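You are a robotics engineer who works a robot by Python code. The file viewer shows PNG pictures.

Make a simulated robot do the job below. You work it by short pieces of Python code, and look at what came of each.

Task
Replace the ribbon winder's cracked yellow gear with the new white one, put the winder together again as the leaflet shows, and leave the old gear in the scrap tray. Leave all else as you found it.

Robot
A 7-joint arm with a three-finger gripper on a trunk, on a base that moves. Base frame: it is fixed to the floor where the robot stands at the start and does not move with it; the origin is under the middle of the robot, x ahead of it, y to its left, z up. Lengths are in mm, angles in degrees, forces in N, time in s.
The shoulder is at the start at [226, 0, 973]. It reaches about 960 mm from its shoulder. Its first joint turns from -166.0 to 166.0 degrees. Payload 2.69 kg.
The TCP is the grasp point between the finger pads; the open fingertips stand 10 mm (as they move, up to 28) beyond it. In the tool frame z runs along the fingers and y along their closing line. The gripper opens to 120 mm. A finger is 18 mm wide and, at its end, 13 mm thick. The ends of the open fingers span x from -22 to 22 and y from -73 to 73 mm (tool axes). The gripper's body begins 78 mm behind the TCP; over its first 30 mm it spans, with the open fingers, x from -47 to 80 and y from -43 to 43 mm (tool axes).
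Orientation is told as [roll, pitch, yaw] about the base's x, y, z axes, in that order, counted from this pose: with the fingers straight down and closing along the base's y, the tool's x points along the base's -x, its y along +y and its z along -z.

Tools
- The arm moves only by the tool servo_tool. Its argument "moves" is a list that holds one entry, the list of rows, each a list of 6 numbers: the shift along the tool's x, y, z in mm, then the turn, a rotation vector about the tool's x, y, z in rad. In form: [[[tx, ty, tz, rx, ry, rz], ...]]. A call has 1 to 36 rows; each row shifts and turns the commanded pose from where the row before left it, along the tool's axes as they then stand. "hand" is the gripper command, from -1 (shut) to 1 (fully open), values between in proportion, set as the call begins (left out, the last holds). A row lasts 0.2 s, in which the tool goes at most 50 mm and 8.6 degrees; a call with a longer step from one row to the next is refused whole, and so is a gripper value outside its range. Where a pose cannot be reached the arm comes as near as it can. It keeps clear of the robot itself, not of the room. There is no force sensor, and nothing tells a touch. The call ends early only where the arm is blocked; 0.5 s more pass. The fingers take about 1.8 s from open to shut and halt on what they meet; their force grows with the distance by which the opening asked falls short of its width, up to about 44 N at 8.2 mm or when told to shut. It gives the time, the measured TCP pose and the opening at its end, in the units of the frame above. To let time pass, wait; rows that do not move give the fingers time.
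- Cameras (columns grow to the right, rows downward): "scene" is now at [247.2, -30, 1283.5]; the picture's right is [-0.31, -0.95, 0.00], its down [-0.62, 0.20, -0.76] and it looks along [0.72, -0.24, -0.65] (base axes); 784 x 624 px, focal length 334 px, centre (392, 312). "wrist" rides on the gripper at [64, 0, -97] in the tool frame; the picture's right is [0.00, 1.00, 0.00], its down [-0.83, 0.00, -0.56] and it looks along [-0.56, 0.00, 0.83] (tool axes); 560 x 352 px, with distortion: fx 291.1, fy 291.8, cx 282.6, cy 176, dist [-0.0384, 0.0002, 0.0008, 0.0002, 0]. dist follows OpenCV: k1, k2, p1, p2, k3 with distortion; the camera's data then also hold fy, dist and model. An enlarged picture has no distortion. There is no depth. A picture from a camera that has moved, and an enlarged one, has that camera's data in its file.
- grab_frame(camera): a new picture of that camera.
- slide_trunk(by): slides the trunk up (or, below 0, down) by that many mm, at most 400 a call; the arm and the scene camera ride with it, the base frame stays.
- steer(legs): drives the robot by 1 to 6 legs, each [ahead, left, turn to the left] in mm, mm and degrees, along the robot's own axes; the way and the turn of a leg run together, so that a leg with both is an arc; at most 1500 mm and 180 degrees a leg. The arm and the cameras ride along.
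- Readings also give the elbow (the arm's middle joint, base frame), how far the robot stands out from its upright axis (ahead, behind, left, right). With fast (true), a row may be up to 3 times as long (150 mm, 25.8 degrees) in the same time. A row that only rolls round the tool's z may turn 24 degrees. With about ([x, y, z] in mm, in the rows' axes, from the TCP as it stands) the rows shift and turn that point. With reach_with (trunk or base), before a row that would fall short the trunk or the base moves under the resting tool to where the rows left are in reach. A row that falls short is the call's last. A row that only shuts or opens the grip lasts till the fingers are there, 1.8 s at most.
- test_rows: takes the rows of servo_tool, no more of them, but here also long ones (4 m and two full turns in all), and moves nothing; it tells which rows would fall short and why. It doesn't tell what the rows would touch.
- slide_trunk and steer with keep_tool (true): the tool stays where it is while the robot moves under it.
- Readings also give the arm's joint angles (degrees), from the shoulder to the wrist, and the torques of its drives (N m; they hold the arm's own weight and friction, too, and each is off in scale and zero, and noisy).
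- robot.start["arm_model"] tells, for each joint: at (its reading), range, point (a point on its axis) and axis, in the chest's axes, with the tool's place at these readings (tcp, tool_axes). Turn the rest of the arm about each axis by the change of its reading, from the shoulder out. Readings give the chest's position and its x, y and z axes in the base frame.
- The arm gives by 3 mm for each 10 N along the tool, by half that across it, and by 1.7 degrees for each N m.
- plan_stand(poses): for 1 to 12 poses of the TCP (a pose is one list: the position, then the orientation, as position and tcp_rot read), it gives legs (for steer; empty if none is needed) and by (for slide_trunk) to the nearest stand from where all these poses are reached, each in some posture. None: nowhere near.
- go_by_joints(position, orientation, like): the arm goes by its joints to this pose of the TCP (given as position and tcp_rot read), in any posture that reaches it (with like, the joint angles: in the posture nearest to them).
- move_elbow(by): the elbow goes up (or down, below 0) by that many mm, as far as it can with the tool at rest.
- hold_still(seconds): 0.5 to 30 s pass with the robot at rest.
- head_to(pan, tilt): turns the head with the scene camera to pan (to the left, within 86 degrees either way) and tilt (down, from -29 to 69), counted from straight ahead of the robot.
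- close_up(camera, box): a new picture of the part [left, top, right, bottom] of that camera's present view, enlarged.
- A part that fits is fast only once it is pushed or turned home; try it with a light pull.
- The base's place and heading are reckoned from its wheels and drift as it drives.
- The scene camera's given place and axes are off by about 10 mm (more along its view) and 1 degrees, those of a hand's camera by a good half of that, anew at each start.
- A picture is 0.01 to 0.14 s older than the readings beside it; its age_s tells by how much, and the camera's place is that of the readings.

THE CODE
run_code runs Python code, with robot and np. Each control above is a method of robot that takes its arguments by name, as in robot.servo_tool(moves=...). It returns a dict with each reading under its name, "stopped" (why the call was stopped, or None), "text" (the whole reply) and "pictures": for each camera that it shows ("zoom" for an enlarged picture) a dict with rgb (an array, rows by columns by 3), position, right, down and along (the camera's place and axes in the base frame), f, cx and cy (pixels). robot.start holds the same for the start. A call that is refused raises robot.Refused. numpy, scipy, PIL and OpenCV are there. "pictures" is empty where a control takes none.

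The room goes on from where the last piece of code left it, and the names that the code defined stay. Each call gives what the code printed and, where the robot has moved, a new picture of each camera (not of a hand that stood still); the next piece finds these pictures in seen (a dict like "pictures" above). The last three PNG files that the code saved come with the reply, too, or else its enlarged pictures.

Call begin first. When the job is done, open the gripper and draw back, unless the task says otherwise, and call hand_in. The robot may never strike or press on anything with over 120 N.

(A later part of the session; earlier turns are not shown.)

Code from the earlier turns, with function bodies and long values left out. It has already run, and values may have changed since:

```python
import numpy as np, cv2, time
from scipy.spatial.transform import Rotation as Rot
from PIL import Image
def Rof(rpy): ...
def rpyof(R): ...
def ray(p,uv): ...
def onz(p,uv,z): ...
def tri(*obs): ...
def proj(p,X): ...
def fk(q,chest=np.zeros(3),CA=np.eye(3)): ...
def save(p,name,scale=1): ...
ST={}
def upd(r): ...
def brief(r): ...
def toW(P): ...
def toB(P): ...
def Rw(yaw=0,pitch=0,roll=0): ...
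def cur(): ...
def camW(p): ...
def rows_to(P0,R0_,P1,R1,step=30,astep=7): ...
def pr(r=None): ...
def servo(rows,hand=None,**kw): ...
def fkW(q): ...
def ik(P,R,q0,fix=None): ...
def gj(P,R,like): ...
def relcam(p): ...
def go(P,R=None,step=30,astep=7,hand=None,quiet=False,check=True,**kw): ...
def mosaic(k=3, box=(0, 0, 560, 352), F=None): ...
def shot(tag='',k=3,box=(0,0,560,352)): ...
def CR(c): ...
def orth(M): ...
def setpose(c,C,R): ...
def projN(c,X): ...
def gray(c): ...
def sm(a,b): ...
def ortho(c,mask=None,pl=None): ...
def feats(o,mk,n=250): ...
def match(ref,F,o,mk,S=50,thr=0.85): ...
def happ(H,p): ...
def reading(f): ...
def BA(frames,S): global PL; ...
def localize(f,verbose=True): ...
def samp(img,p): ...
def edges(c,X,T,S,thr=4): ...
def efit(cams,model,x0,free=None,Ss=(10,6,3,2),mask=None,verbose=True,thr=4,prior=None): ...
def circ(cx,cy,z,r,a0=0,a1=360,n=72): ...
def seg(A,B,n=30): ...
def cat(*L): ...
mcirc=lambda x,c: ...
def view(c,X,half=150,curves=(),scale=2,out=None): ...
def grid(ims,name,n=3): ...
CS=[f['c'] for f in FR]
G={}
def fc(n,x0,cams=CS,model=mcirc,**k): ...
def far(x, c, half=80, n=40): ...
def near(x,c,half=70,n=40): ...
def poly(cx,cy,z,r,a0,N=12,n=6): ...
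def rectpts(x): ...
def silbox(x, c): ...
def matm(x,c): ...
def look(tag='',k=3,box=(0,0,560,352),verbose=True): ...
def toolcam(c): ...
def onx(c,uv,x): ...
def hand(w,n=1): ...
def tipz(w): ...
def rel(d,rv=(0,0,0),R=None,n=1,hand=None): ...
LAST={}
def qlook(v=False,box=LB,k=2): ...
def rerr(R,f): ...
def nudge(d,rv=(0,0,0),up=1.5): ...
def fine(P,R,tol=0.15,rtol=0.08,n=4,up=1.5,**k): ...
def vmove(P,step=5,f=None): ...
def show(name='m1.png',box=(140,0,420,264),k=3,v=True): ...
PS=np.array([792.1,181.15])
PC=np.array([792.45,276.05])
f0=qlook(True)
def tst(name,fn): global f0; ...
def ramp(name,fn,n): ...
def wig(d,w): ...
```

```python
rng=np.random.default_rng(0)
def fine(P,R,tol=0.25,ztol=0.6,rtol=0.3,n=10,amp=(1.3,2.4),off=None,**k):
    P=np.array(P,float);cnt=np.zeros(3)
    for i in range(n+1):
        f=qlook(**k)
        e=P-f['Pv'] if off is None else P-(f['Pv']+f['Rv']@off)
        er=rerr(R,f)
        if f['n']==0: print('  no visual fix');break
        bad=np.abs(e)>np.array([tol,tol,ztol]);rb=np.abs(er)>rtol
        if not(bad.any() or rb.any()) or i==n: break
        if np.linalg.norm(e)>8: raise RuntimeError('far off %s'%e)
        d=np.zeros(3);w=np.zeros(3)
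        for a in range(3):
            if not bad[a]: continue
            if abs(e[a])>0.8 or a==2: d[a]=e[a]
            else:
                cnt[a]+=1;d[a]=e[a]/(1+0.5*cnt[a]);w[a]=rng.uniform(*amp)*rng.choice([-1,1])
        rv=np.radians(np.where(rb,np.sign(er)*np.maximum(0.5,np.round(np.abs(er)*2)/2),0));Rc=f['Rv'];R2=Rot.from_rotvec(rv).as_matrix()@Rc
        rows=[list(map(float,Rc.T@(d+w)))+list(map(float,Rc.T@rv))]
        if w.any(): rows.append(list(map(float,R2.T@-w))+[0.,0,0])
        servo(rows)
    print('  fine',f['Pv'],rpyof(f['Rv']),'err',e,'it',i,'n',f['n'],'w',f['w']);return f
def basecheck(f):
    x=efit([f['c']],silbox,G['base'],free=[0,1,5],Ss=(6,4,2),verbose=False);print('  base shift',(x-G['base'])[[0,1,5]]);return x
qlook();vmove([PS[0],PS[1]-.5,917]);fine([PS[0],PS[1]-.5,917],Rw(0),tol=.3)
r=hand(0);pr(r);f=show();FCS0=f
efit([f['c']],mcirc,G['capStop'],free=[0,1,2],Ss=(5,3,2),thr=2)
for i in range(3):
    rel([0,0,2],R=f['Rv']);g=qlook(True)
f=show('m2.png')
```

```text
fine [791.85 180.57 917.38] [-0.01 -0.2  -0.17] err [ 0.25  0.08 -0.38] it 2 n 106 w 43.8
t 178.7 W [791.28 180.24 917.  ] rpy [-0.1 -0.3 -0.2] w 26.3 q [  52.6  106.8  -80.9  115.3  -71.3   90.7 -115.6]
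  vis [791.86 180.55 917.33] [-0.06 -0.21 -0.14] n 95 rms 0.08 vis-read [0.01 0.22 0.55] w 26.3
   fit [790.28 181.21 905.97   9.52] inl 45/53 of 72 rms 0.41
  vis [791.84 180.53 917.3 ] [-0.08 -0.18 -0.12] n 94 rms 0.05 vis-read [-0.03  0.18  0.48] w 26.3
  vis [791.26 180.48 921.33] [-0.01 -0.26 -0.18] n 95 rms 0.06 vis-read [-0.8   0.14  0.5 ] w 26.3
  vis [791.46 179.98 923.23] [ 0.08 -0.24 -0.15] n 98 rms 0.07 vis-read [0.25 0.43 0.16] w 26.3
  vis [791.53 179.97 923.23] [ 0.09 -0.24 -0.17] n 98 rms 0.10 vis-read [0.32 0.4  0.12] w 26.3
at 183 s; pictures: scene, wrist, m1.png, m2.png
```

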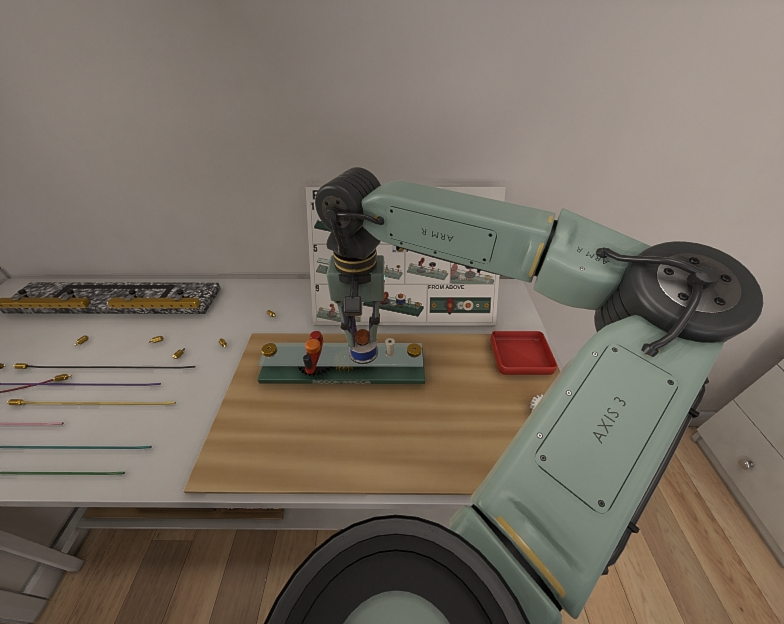

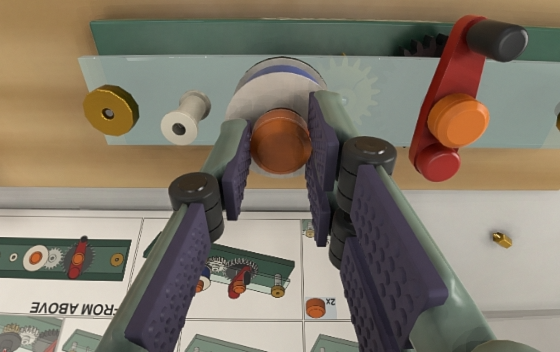

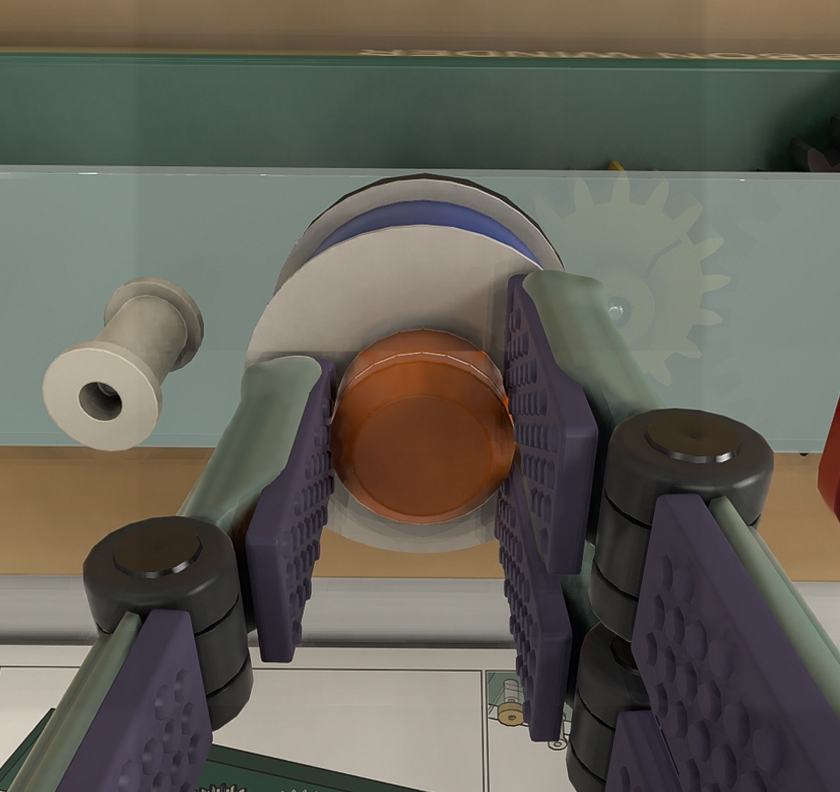

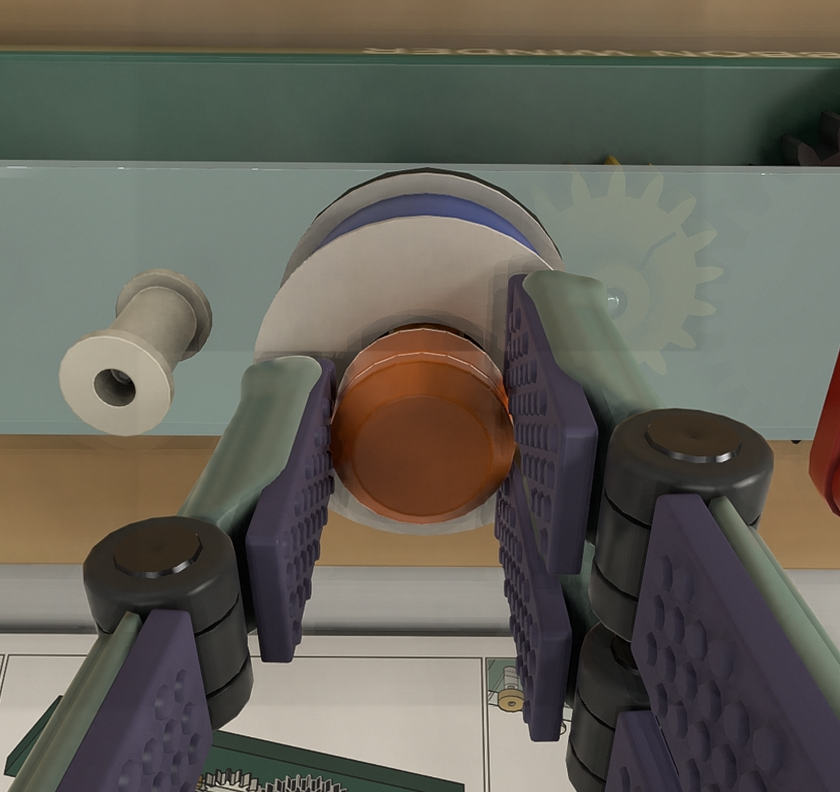

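```python
rel([0,0,40],R=f['Rv'],n=6);f=show('m1.png');basecheck(f)
PARK=dict(capS=(680,-60),capC=(725,420),spool=(832,-5),platter=(752,0),roller=(670,15),crank=(635,420),nutL=(600,335),nutR=(610,-35),cover=(680,222))
for k,(x,y) in PARK.items():
    q,e=ik(np.array([x,y,836.]),Rw(-90 if k=='cover' else 0),ST['joint angles'],(1,105));print(k,q.round(0),round(e,1))
go([680,-60,965],Rw(0));go([680,-60,852],Rw(0));f=show('m2.png')
```

```text
vis [790.71 180.22 963.15] [-0.02 -0.2  -0.18] n 163 rms 0.05 vis-read [ 0.71 -0.38 -0.62] w 26.3
  base shift [0.84 0.07 0.01]
capS [  97.  105.  -89.  131.  -78.   81. -147.] 0.0
capC [ 16. 105. -94. 111. -77.  81. -86.] 0.0
spool [  69.  105.  -95.  107.  -77.   81. -143.] 0.0
platter [  80.  105.  -91.  123.  -78.   81. -138.] 0.0
roller [  90.  105.  -87.  138.  -78.   81. -133.] 0.0
crank [ 15. 105. -91. 124. -78.  81. -72.] 0.0
nutL [ 29. 105. -87. 139. -78.  81. -70.] 0.0
nutR [ 107.  105.  -86.  144.  -77.   81. -143.] 0.0
cover [ 52. 105. -88. 137. -78.  81.  -6.] 0.0
t 187.5 W [680.45 -59.38 965.3 ] rpy [-0.2  0.1 -0.2] w 26.3 q [  94.8  102.1  -67.4  123.9  -67.   101.3 -146. ]
t 188.7 W [679.33 -59.82 851.5 ] rpy [ 0.2 -0.3 -0.1] w 26.3 q [  96.3   94.6  -81.7  130.5  -81.    92.9 -145. ]
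  vis [679.61 -59.61 851.86] [ 0.21 -0.29 -0.12] n 0 rms 0.00 vis-read [0. 0. 0.] w 26.3
at 189 s; pictures: scene, wrist, m1.png, m2.png
```

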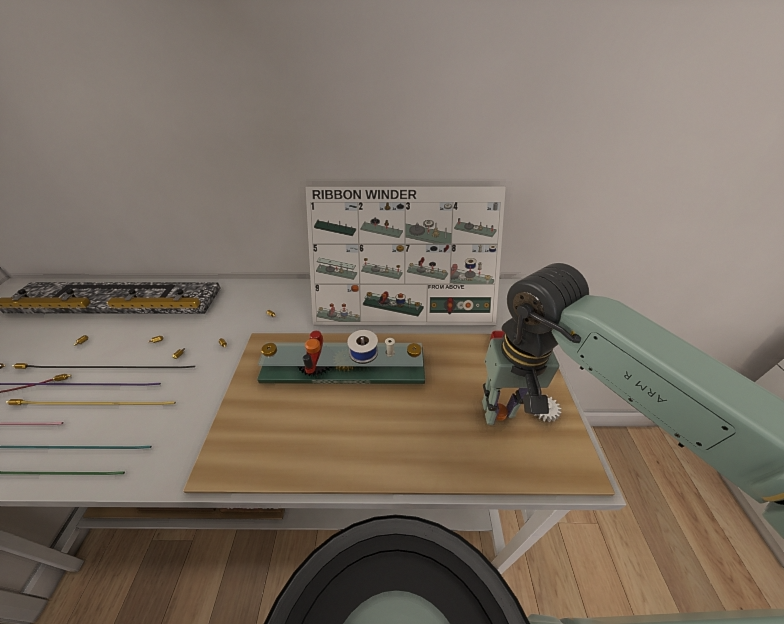

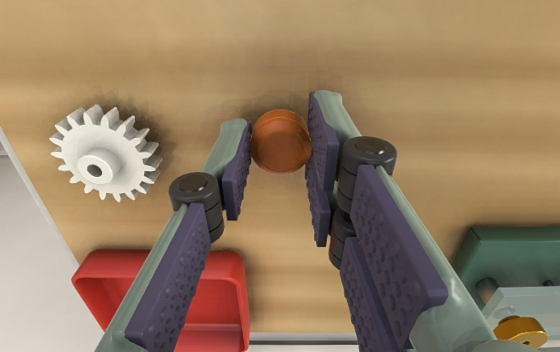

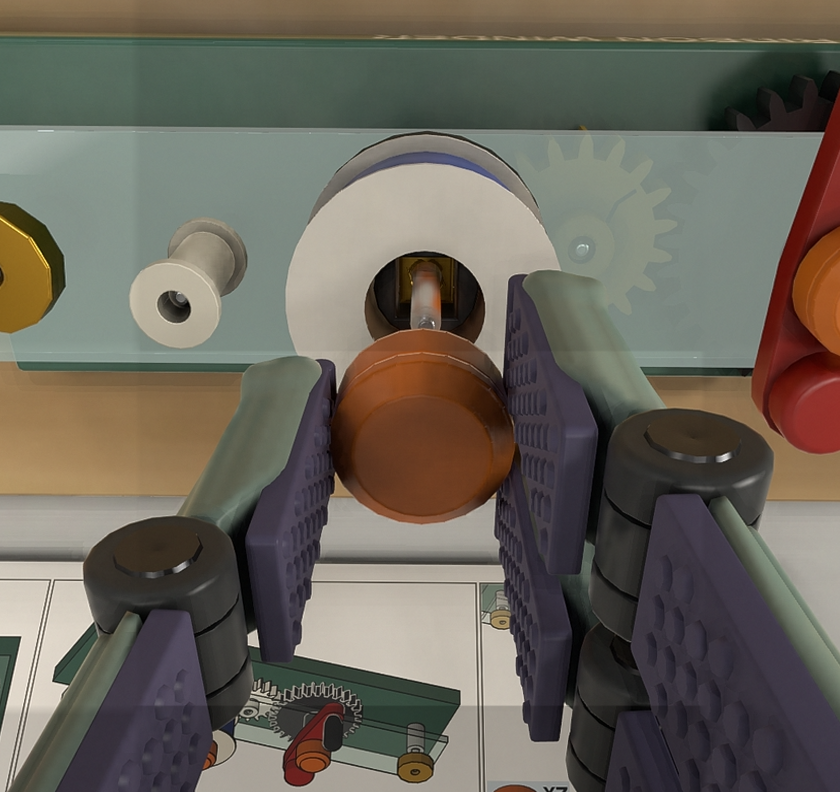

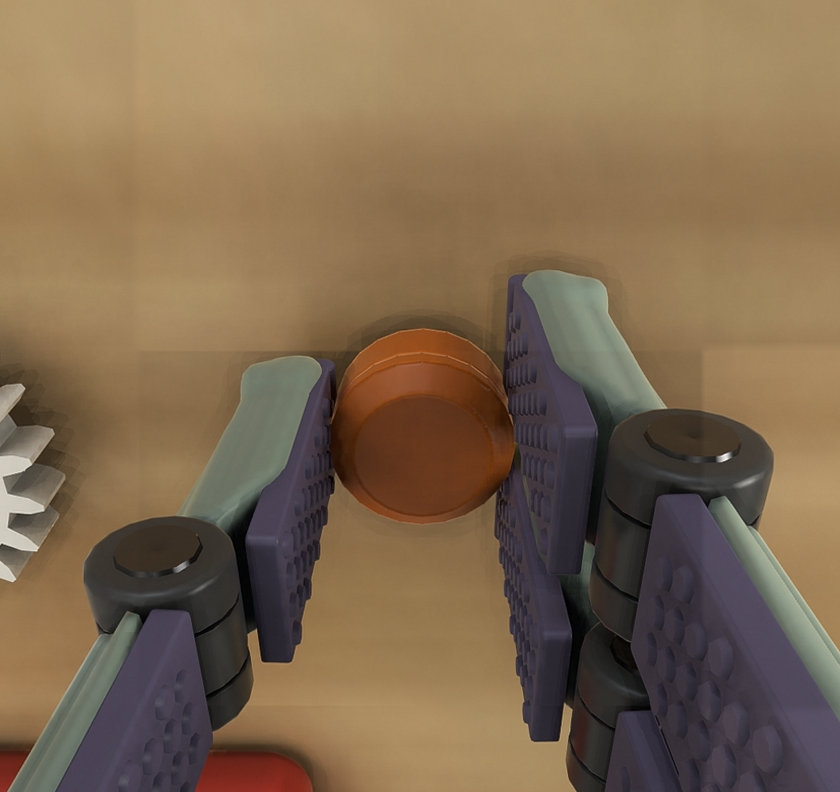

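```python
def rd():
    upd(robot.hold_still(seconds=0.5));p=robot.grab_frame(camera='wrist')['pictures']['wrist']
    P,R=cur();Pm,Rm=reading(dict(cam=camW(p),P=P,R=R));return Pm,Rm
def jac(q):
    P,R,pts=fkW(q);J=np.zeros((6,7))
    for i in range(7):
        d=np.array(q,float);d[i]+=0.01;p,r,_=fkW(d)
        J[:3,i]=(p-P)/np.radians(.01)/1000;J[3:,i]=Rot.from_matrix(r@R.T).as_rotvec()/np.radians(.01)
    return J
def force(t0):
    J=jac(ST['joint angles']);dt=ST['joint torques']-t0
    return -np.linalg.lstsq(J[:3].T,dt,rcond=None)[0]
def probe(maxd,step=1.5,lim=1.6,vis=False,verbose=True):
    get=(lambda:(lambda f:(f['Pv'],f['Rv']))(qlook())) if vis else rd
    P0,R=get();t0=ST['joint torques'].copy();c=0;lag=0
    while c<maxd-1e-6:
        r=rel([0,0,-step],R=R);c+=step;P,_=get();lag=c-(P0[2]-P[2])
        if verbose: print('   cmd %.1f z %.2f lag %.2f'%(P0[2]-c,P[2],lag),'xy',P[:2]-P0[:2],'F',force(t0).round(1))
        if lag>lim or r.get('stopped'): break
    return P,lag
P,lag=probe(21)
f=show('m1.png')
```

```text
cmd 850.4 z 851.42 lag 1.01 xy [ 0.92 -0.64] F [ 0.1  0.2 -0.2]
   cmd 848.9 z 848.02 lag -0.89 xy [ 0.3  -0.48] F [ 0.1  0.  -0.4]
   cmd 847.4 z 847.49 lag 0.08 xy [ 0.48 -0.43] F [ 0.   0.1 -0.5]
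   cmd 845.9 z 845.43 lag -0.48 xy [ 0.23 -0.37] F [ 0.2  0.  -0.6]
   cmd 844.4 z 843.90 lag -0.51 xy [-0.47 -0.7 ] F [ 0.4 -0.1 -0. ]
   cmd 842.9 z 843.39 lag 0.48 xy [ 0.04 -0.44] F [ 0.2  0.  -0.2]
   cmd 841.4 z 841.00 lag -0.41 xy [ 0.22 -0.82] F [ 0.6  0.1 -0.1]
   cmd 839.9 z 839.89 lag -0.02 xy [-0.03 -0.2 ] F [ 0.2 -0.2 -0.4]
   cmd 838.4 z 838.67 lag 0.26 xy [-1.07 -0.5 ] F [ 0.1 -0.4 -0.4]
   cmd 836.9 z 837.43 lag 0.52 xy [-0.16 -0.28] F [ 0.3 -0.5  2.9]
   cmd 835.4 z 837.38 lag 1.97 xy [-0.16 -0.21] F [-0.  -0.3  5.1]
  vis [679.44 -59.82 837.38] [ 0.17 -0.33 -0.09] n 0 rms 0.00 vis-read [0. 0. 0.] w 26.3
at 201 s; pictures: scene, wrist, m1.png
```

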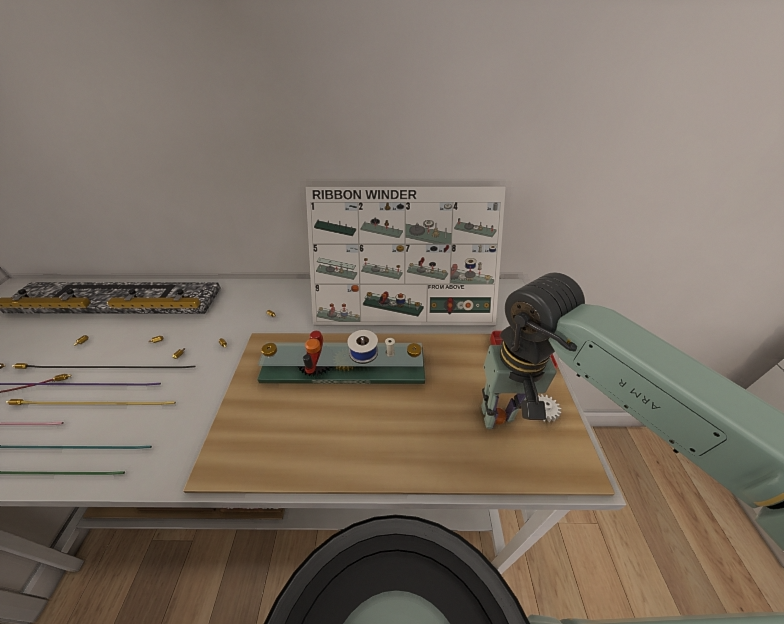

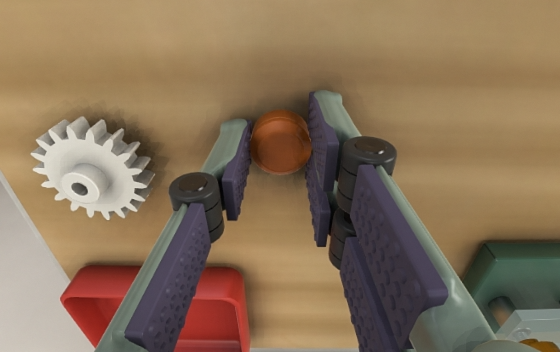

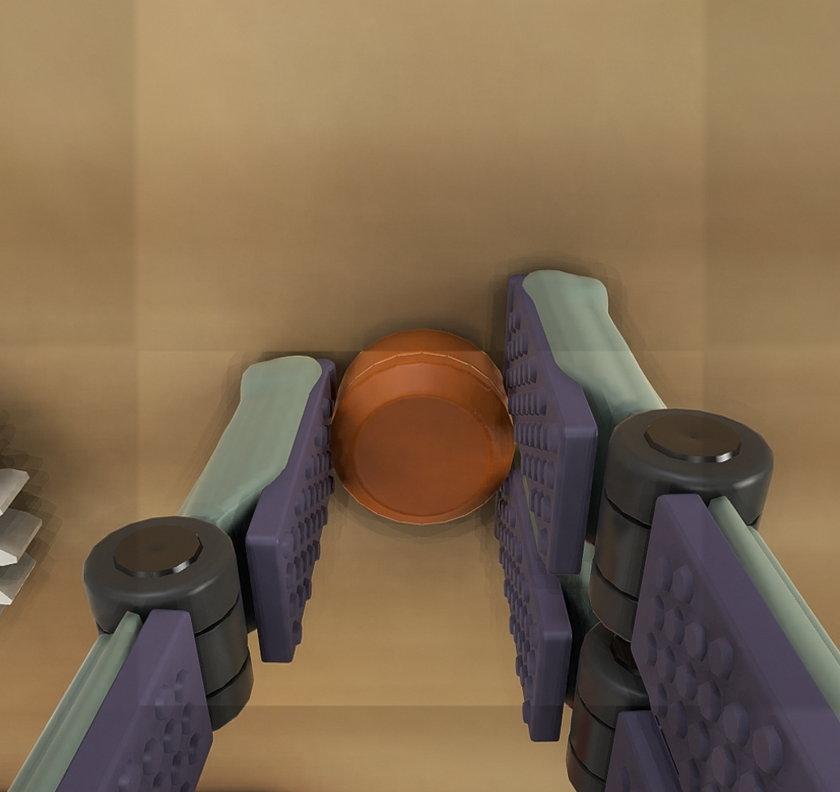

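```python
REC={}
def probe(maxd,step=1.5,lim=1.8,flim=2.0,vis=False,verbose=False):
    get=(lambda:(lambda f:(f['Pv'],f['Rv']))(qlook())) if vis else rd
    P0,R=get();t0=ST['joint torques'].copy();c=0;lag=0
    while c<maxd-1e-6:
        r=rel([0,0,-step],R=R);c+=step;P,_=get();lag=c-(P0[2]-P[2]);F=force(t0)
        hit=(lag>lim and F[2]>1) or F[2]>flim or r.get('stopped')
        if verbose or hit or c>=maxd-1e-6: print('   cmd %.1f z %.2f lag %.2f'%(P0[2]-c,P[2],lag),'xy',P[:2]-P0[:2],'F',F.round(1))
        if hit: break
    return P,F[2]
def release(name,Fz,wopen,lift=40):
    if Fz>3: rel([0,0,max(1.0,(Fz-1.5)*0.3)])
    P,R=rd();w=float(ST['width'])
    hand(w+3);hand(wopen);f=look(verbose=False);REC[name]=dict(P=P,R=R,w=w,f=f)
    rel([0,0,lift],n=int(lift/8));print('  parked',name,P)
    return f
f=release('capS',5,42);a=view(f['c'],(840,420),260,scale=1)
go([700,-40,950],Rw(0),quiet=True);go([PC[0],PC[1]-.5,950],Rw(0));f=look();FA=f
efit([f['c']],mcirc,G['nutLhole'],free=[0,1],Ss=(5,3,2));print(G['nutLhole'])
LAST['f']=f;vmove([PC[0],PC[1]-.5,915]);fine([PC[0],PC[1]-.5,915],Rw(0),tol=.4);vmove([PC[0],PC[1]-.5,895]);fine([PC[0],PC[1]-.5,895],Rw(0),tol=.3)
f=show();Image.fromarray(a).save('m2.png')
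```

```text
parked capS [679.45 -59.8  837.43]
t 209.0 W [793.46 276.51 947.3 ] rpy [-0.5  0.1 -0.3] w 41.8 q [  37.9  110.4  -81.   108.4  -67.8   92.1 -107.3]
  vis [793.1 275.1 947.5] [-0.21  0.01 -0.17] n 118 rms 0.05 vis-read [-0.3  -0.38 -0.14] w 41.8
   fit [793.12 360.97 865.3    3.26] inl 47/56 of 72 rms 0.42
[793.1  360.85 865.3    3.26]
  fine [792.62 275.47 915.31] [-0.22  0.04 -0.15] err [-0.17  0.08 -0.31] it 3 n 75 w 41.8
  fine [792.16 275.56 894.97] [-0.22  0.02 -0.15] err [ 0.29 -0.01  0.03] it 0 n 67 w 41.8
  vis [792.21 275.57 894.98] [-0.22  0.01 -0.16] n 67 rms 0.03 vis-read [ 0.06 -1.45 -0.41] w 41.8
at 217 s; pictures: scene, wrist, m1.png, m2.png
```

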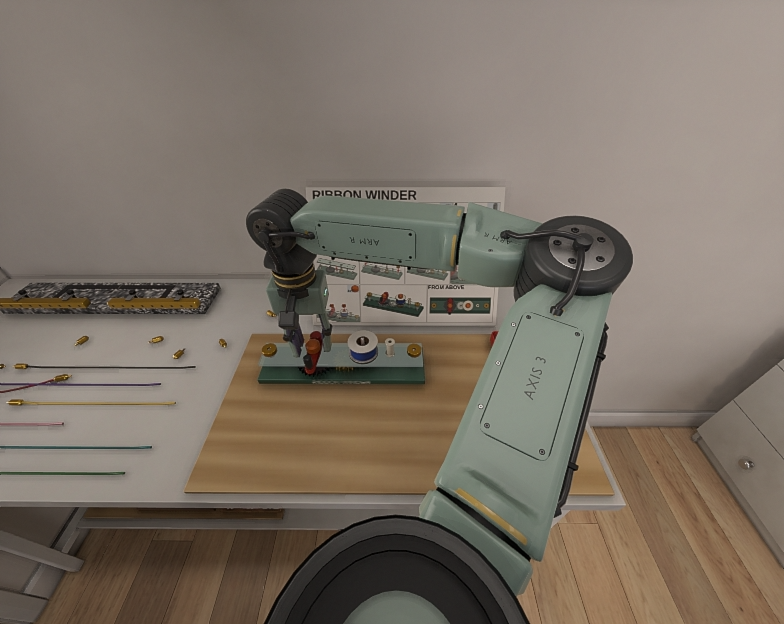

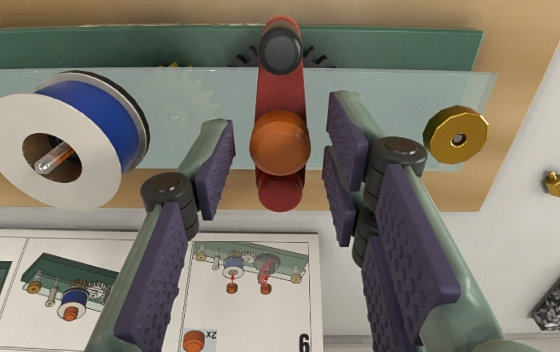

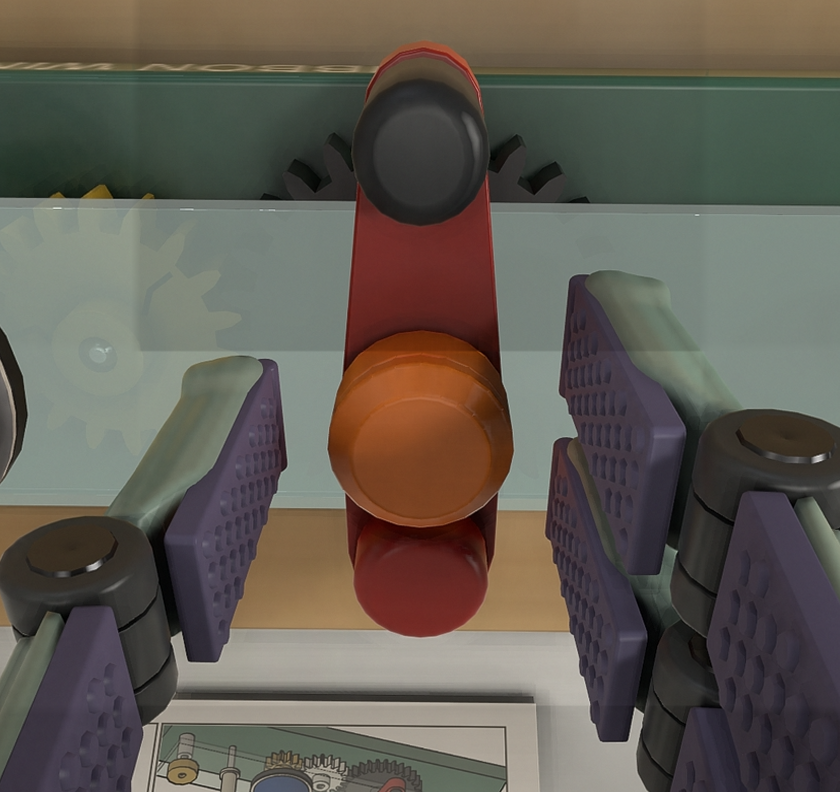

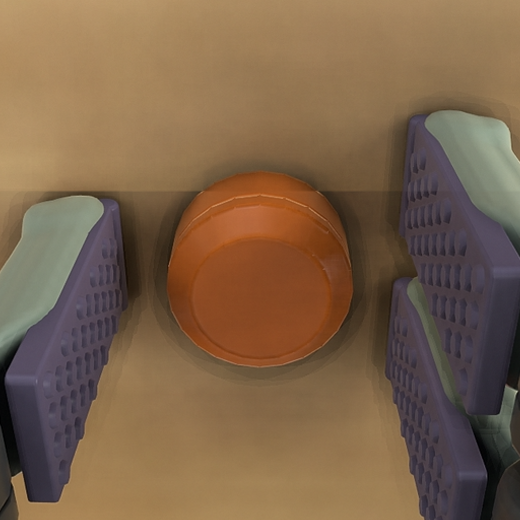

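```python
def pull(n,step=1.0,R=None,fmax=25,stopfree=False):
    f0=qlook();t0=ST['joint torques'].copy();R=f0['Rv'];c=0
    for i in range(n):
        rel([0,0,step],R=R);c+=step;f=qlook();F=force(t0)
        print('   cmd %+.1f'%c,'moved',f['Pv']-f0['Pv'],'F',F.round(1),'w',f['w'])
        if abs(F[2])>fmax: break
    return f,F
r=hand(0);pr(r);FCC0=show()
f,F=pull(6)
if abs(F[2])<3:
    rel([0,0,50],R=f['Rv'],n=8)
f=show('m2.png')
```

```text
t 218.3 W [791.57 276.96 895.1 ] rpy [-0.1  0.  -0. ] w 26.3 q [  38.   106.8  -85.7  111.7  -72.9   87.8 -105.8]
  vis [792.15 275.34 894.84] [-0.02 -0.02 -0.12] n 67 rms 0.03 vis-read [ 0.26 -1.27 -0.03] w 26.3
   cmd +1.0 moved [0.01 0.03 0.01] F [ 0.5  0.8 -3. ] w 26.3
   cmd +2.0 moved [0.01 0.04 0.04] F [-0.4  0.9 -5.6] w 26.3
   cmd +3.0 moved [0.15 0.15 3.18] F [0.  0.9 1.2] w 26.3
   cmd +4.0 moved [0.03 0.05 4.06] F [0.4 1.3 0.1] w 26.3
   cmd +5.0 moved [0.07 0.06 5.  ] F [0.3 1.  0. ] w 26.3
   cmd +6.0 moved [0.11 0.05 5.94] F [0.3 0.9 0.2] w 26.3
  vis [792.05 275.23 950.23] [-0.23  0.02 -0.16] n 124 rms 0.05 vis-read [-0.29 -0.8  -0.27] w 26.3
at 227 s; pictures: scene, wrist, m1.png, m2.png
```

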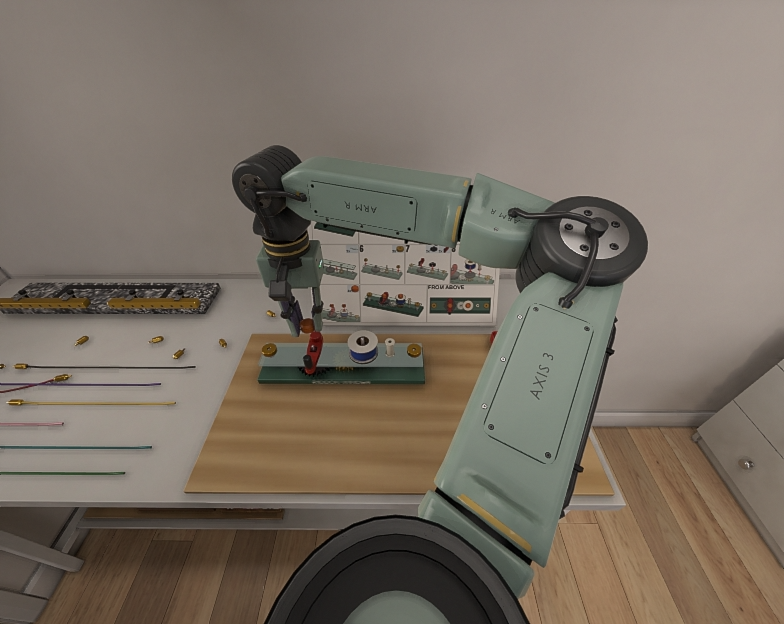

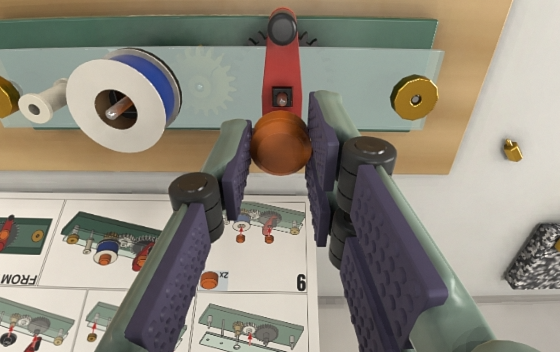

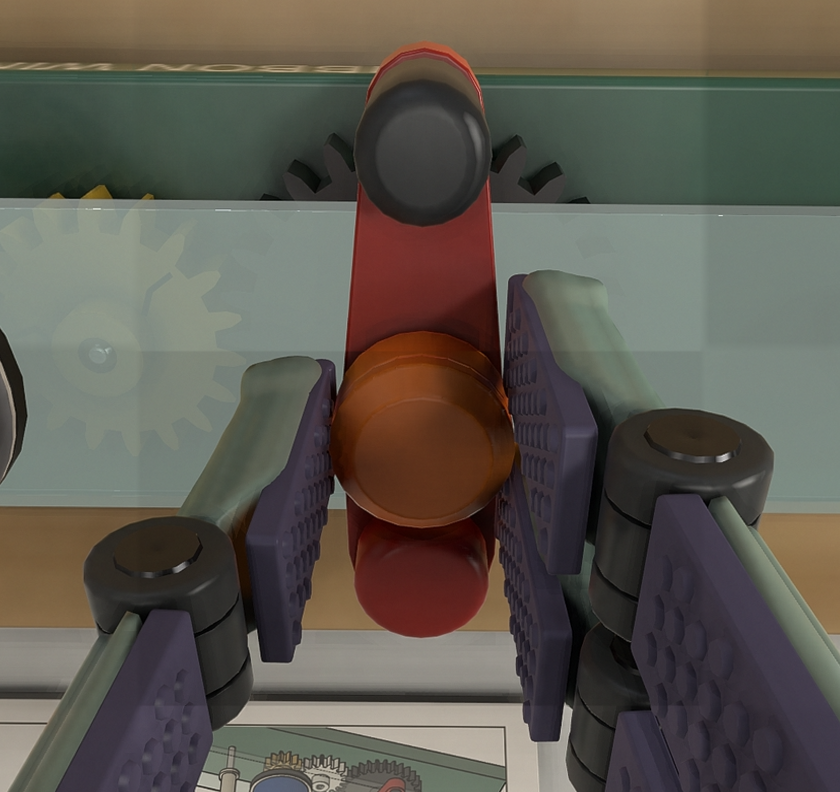

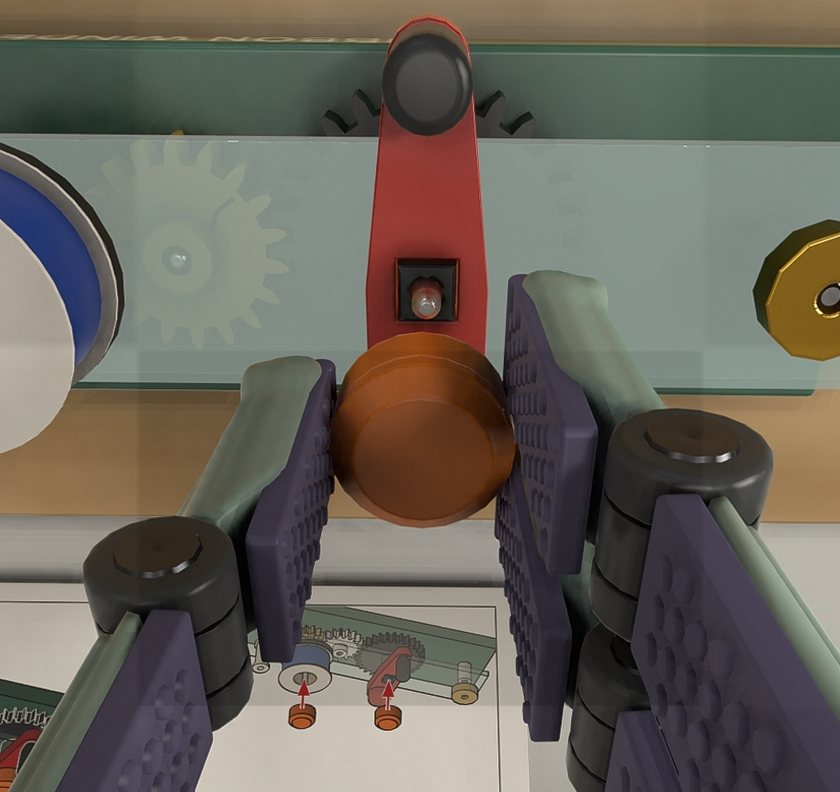

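```python
def park(name,zc,wopen,R=None,zs=None,lift=40):
    x,y=PARK[name];R=Rw(0) if R is None else R
    P,_=cur();zs=zs or P[2]
    go([x,y,zs],R,quiet=True);go([x,y,zc+20],R,quiet=True,step=20);go([x,y,zc+5],R,quiet=True,step=5)
    P,Fz=probe(9)
    if Fz<1.5: raise RuntimeError('no touch')
    return release(name,Fz,wopen,lift)
f=park('capC',837,42);a=view(f['c'],(840,420),280,scale=1)
go([740,380,950],Rw(0),quiet=True);go([750,290,935],Rw(0),hand=1);fa=look()
go([760,170,945],Rw(0));fb=look()
go([800,230,950],Rw(0,12));fc_=look()
Image.fromarray(a).save('m2.png')
grid([view(f['c'],X,140,scale=2) for X in([792,276,865],[792,181,880]) for f in(fa,fb,fc_)],'v.png')
```

```text
cmd 836.0 z 837.99 lag 2.00 xy [0.72 0.65] F [ 0.2 -0.5  1.5]
Traceback (most recent call last):
  File "code37", line 9, in <module>
    f=park('capC',837,42);a=view(f['c'],(840,420),280,scale=1)
  File "code37", line 7, in park
    if Fz<1.5: raise RuntimeError('no touch')
               ^^^^^^^^^^^^^^^^^^^^^^^^^^^^^^
RuntimeError: no touch
at 235 s; pictures: scene, wrist
```

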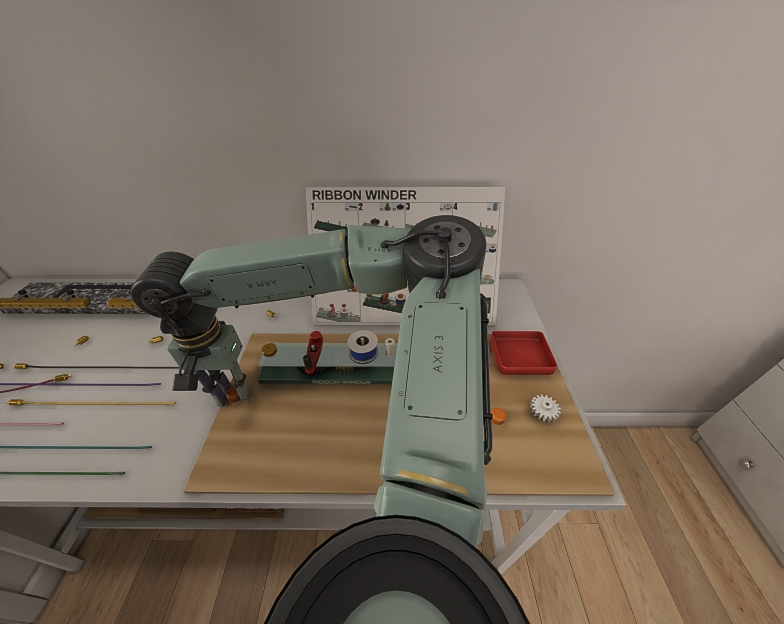

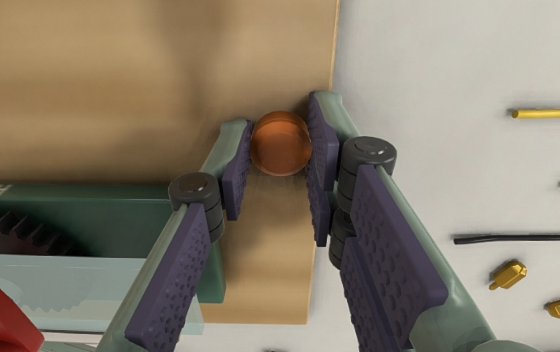

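```python
def probe(maxd,step=1.5,flim=2.0,vis=False,verbose=False):
    get=(lambda:(lambda f:(f['Pv'],f['Rv']))(qlook())) if vis else rd
    P0,R=get();t0=ST['joint torques'].copy();c=0;lag=0
    while c<maxd-1e-6:
        r=rel([0,0,-step],R=R);c+=step;P,_=get();lag=c-(P0[2]-P[2]);F=force(t0)
        hit=F[2]>flim or r.get('stopped') or lag>3.5
        if verbose or hit or c>=maxd-1e-6: print('   cmd %.1f z %.2f lag %.2f'%(P0[2]-c,P[2],lag),'xy',P[:2]-P0[:2],'F',F.round(1))
        if hit: break
    return P,F[2]
P,Fz=probe(3,step=1,verbose=True)
f=release('capC',Fz+1.5,42);a=view(f['c'],(840,420),280,scale=1)
go([740,400,950],Rw(0),quiet=True);go([750,290,935],Rw(0),hand=1);fa=look()
go([760,170,945],Rw(0));fb=look()
go([800,230,950],Rw(0,12));fc_=look()
Image.fromarray(a).save('m2.png')
grid([view(f['c'],X,140,scale=2) for X in([792,276,865],[792,181,880]) for f in(fa,fb,fc_)],'v.png')
```

```text
cmd 837.0 z 837.92 lag 0.92 xy [-0.05 -0.03] F [ 0.1 -0.   2.2]
  parked capC [724.27 419.29 837.96]
t 243.4 W [751.6 291.1 935. ] rpy [-0.3  0.   0.2] w 119.4 q [ 37.5 107.2 -78.3 115.9 -69.4  92.8 -99.5]
  vis [751.22 290.21 935.51] [-0.3   0.09  0.18] n 94 rms 0.03 vis-read [-0.73 -0.45  0.08] w 119.4
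t 245.3 W [758.23 170.04 945.5 ] rpy [ 0.1 -0.1 -0.2] w 119.4 q [  56.   103.7  -73.3  119.9  -69.7   97.  -112.5]
  vis [759.19 169.65 944.79] [-0.12 -0.02 -0.26] n 151 rms 0.05 vis-read [ 0.02 -0.36  0.14] w 119.4
t 246.8 W [801.03 229.02 949.3 ] rpy [-0.2 11.8  0.1] w 119.4 q [  39.6  104.2  -79.3  100.4  -63.3  103.  -115. ]
  vis [800.5  228.79 949.93] [-0.12 11.55  0.1 ] n 100 rms 0.03 vis-read [-0.03 -0.11  0.26] w 119.4
at 247 s; pictures: scene, wrist, m2.png, v.png
```

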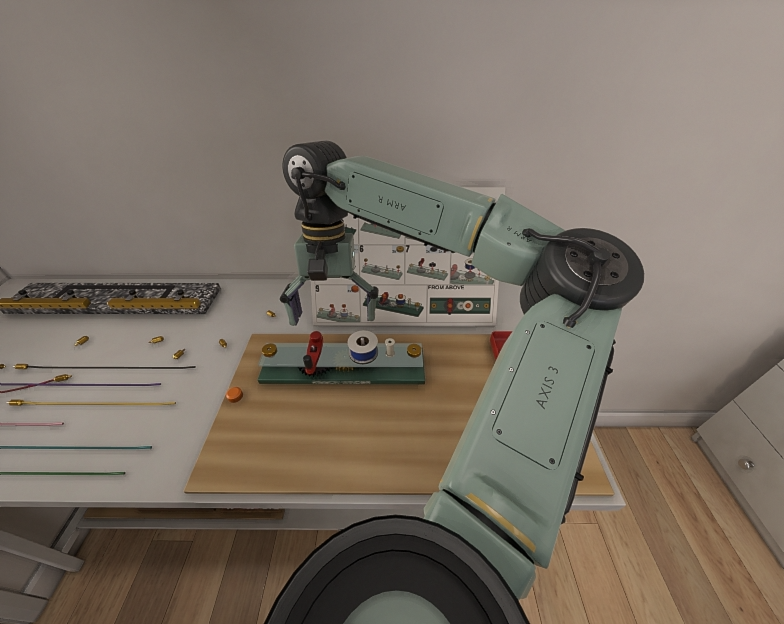

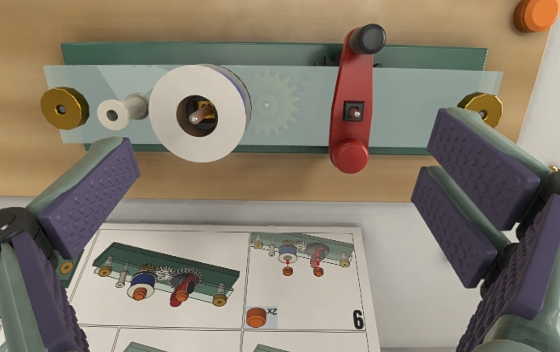

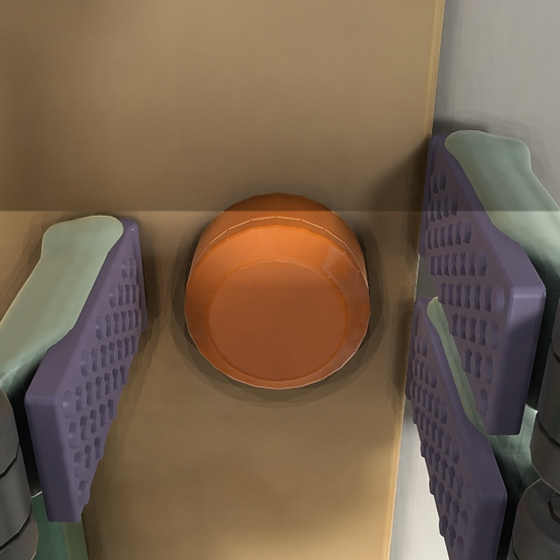

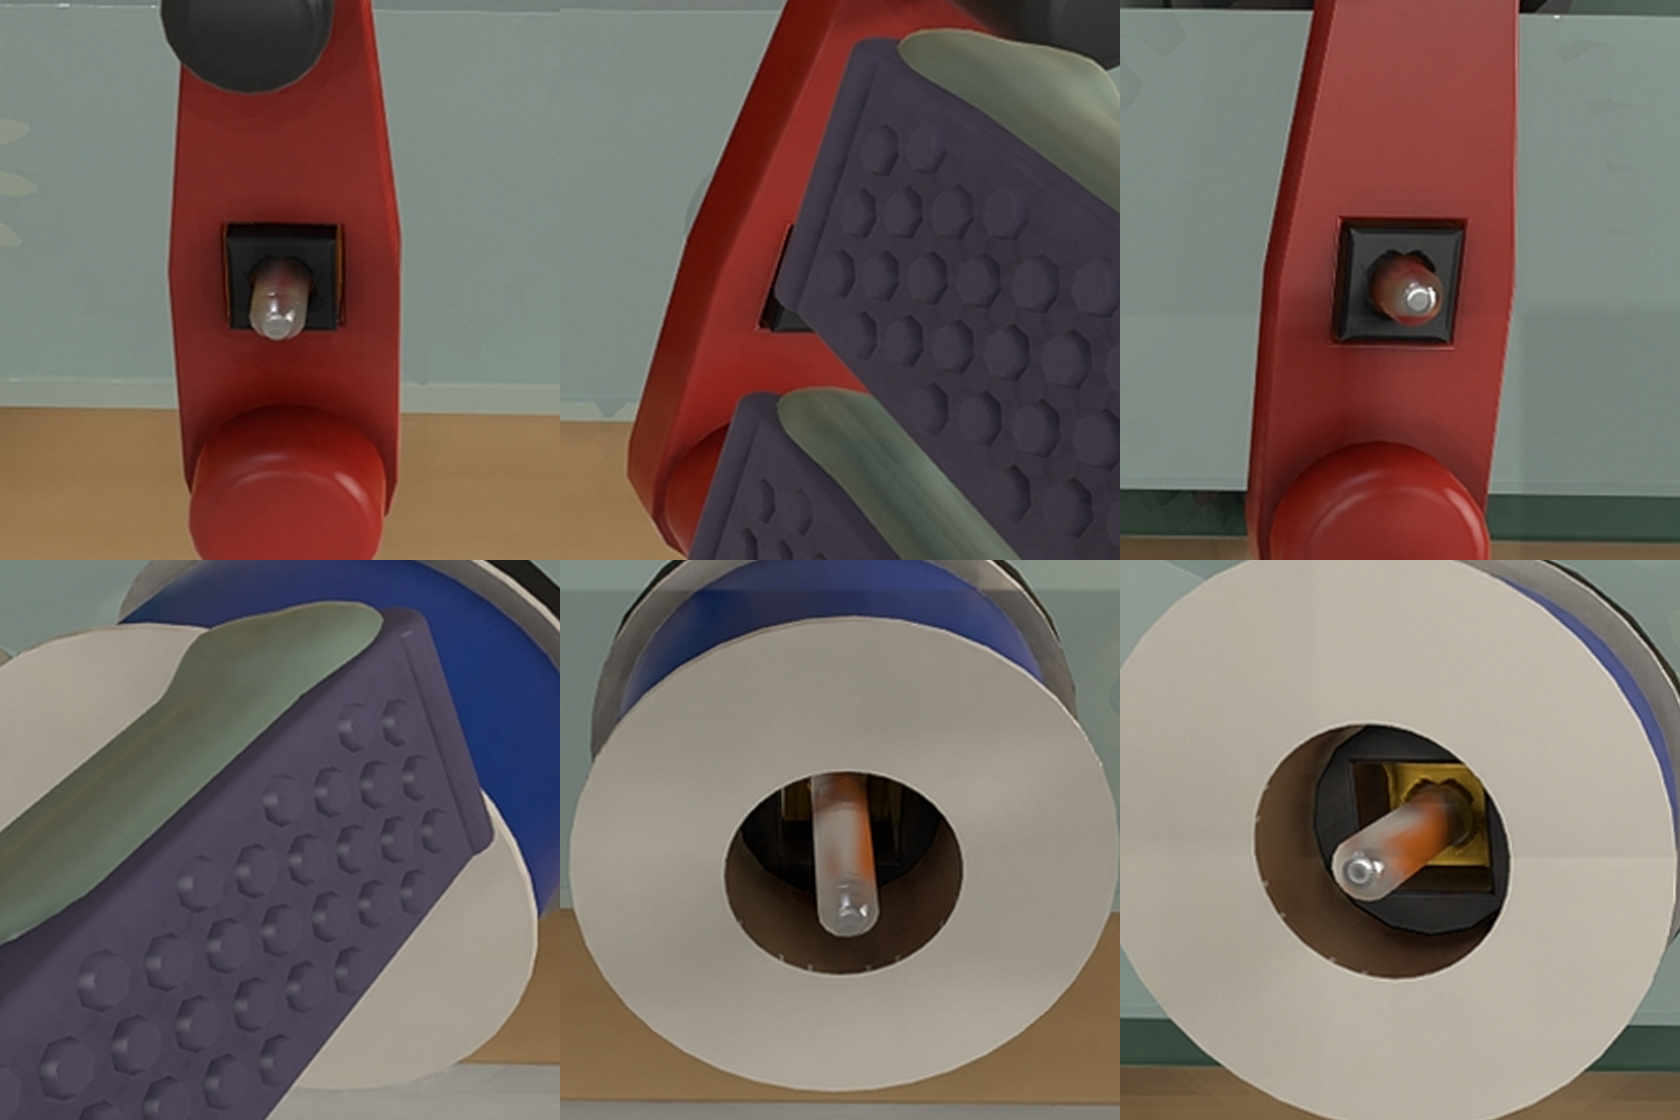

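```python
def vp(c,X,half,scale,uv):
    p=projN(c,X)[0];return np.array([int(p[0]-half),int(p[1]-half)])+np.array(uv)/scale
A,B,C=fa['c'],fb['c'],fc_['c']
X1=[792,276,865];X2=[792,181,880]
print('pinC',*tri((A,vp(A,X1,140,2,(276,325))),(C,vp(C,X1,140,2,(299,297)))))
print('pinS',*tri((B,vp(B,X2,140,2,(290,356))),(C,vp(C,X2,140,2,(238,312)))))
def sq(x,c=None):
    t=rectpts([x[0],x[1],x[2],x[3],x[3],x[4]]);return cat(*[seg(t[k]*.9+t[(k+1)%4]*.1,t[k]*.1+t[(k+1)%4]*.9,12) for k in range(4)])
print('cornerC',*tri((A,vp(A,X1,140,2,(223,223))),(C,vp(C,X1,140,2,(217,217)))))
fc('crankHole',[792.45,276.05,863,6.7,0],cams=[A,C],model=sq,Ss=(5,3,2))
fc('spoolHole',[792.1,181.1,886.6,12],cams=[B,C],Ss=(6,3,2))
fc('spoolFlB',[792.1,181.1,857,28],model=near,free=[2],Ss=(4,3,2))
print('platsq',[onz(C,vp(C,X2,140,2,u),868) for u in((228,200),(380,335))])
grid([view(f['c'],X1,100,[sq(G['crankHole'])],scale=2.8) for f in(fa,fc_)]+[view(CS[13],[770,181,857],100,[near(G['spoolFlB'],CS[13]),near(G['platBot'],CS[13])],scale=2.8)],'v.png')
R35=Rw(-35)
go([792,181,950],R35,hand=68/60-1);qlook(True)
```

```text
pinC [792.24 276.01 873.55] [0.06 0.06]
pinS [792.03 181.16 894.7 ] [0.25 0.25]
cornerC [785.99 269.37 862.49] [0.33 0.33]
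crankHole   fit [792.37 275.97 863.58   6.78  -0.27] inl 82/85 of 96 rms 0.39
spoolHole   fit [792.1  181.   886.9   12.07] inl 136/136 of 144 rms 0.10
spoolFlB   fit [792.1  181.1  858.17  28.  ] inl 441/462 of 560 rms 0.35
platsq [array([785.99, 172.9 , 868.  ]), array([799.98, 187.61, 868.  ])]
t 248.9 W [790.96 182.16 950.8 ] rpy [  0.3   0.2 -35.1] w 68.0 q [ 53.  109.9 -78.4 113.3 -67.   91.9 -82.1]
  vis [791.11 181.21 950.37] [  0.21   0.33 -34.99] n 125 rms 0.04 vis-read [ 0.39 -0.41 -0.7 ] w 68.0
at 249 s; pictures: scene, wrist, v.png
```

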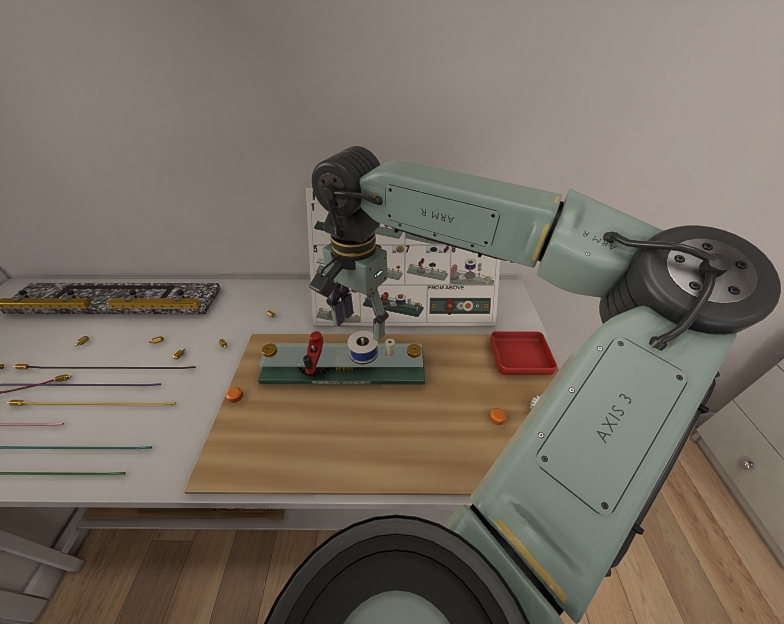

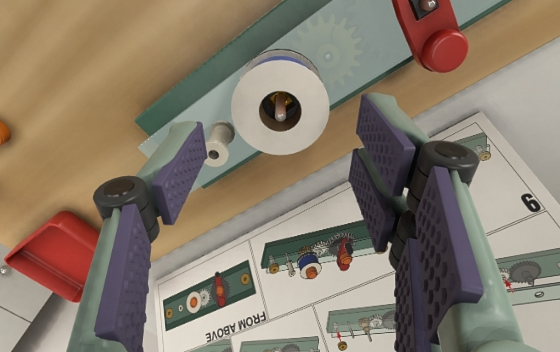

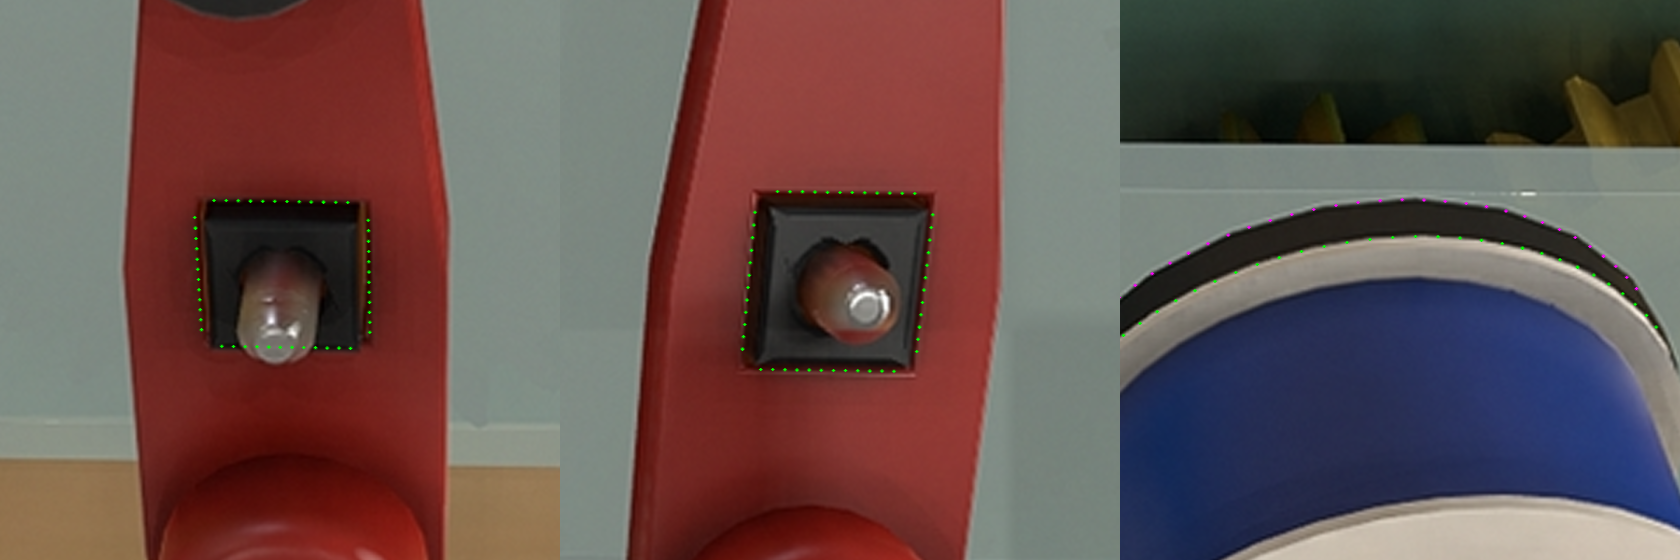

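```python
def tcp_for(xy,z,R,off=(0,0.45)):
    o=R@np.array([off[0],off[1],0]);return np.array([xy[0]-o[0],xy[1]-o[1],z])
def approach(xy,z,R,zmid,off=(0,0.45),tol=.3):
    qlook();vmove(tcp_for(xy,zmid,R,off),step=8);fine(tcp_for(xy,zmid,R,off),R,tol=.6,ztol=1.5)
    vmove(tcp_for(xy,z,R,off));return fine(tcp_for(xy,z,R,off),R,tol=tol)
approach([792.1,181.0],892.5,R35,922)
r=hand(50);pr(r);FSP0=show()
f,F=pull(3,step=1.5)
if abs(F[2])<3: rel([0,0,12],R=f['Rv'],n=4)
f=show('m2.png')
```

```text
fine [792.09 180.43 921.68] [  0.01   0.2  -34.96] err [-0.24  0.2   0.32] it 2 n 85 w 68.0
  fine [792.06 180.8  892.74] [  0.02   0.18 -34.97] err [-0.22 -0.17 -0.24] it 1 n 69 w 68.0
t 257.9 W [792.48 181.57 893.2 ] rpy [  0.    0.2 -35. ] w 55.2 q [ 52.6 106.2 -84.5 116.3 -72.9  87.6 -80.8]
  vis [792.08 180.76 892.83] [  0.01   0.18 -34.96] n 78 rms 0.04 vis-read [-0.24 -0.41 -0.02] w 55.2
   cmd +1.5 moved [-0.05  0.01  1.27] F [-0.2  0.  -0.6] w 55.2
   cmd +3.0 moved [-0.01  0.03  3.21] F [-0.  -0.  -0.7] w 55.2
   cmd +4.5 moved [-0.04  0.02  3.98] F [-0.5 -0.3 -0.3] w 55.2
  vis [792.09 180.75 908.42] [  0.01   0.18 -34.97] n 88 rms 0.03 vis-read [0.49 0.23 0.38] w 55.2
at 264 s; pictures: scene, wrist, m1.png, m2.png
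```

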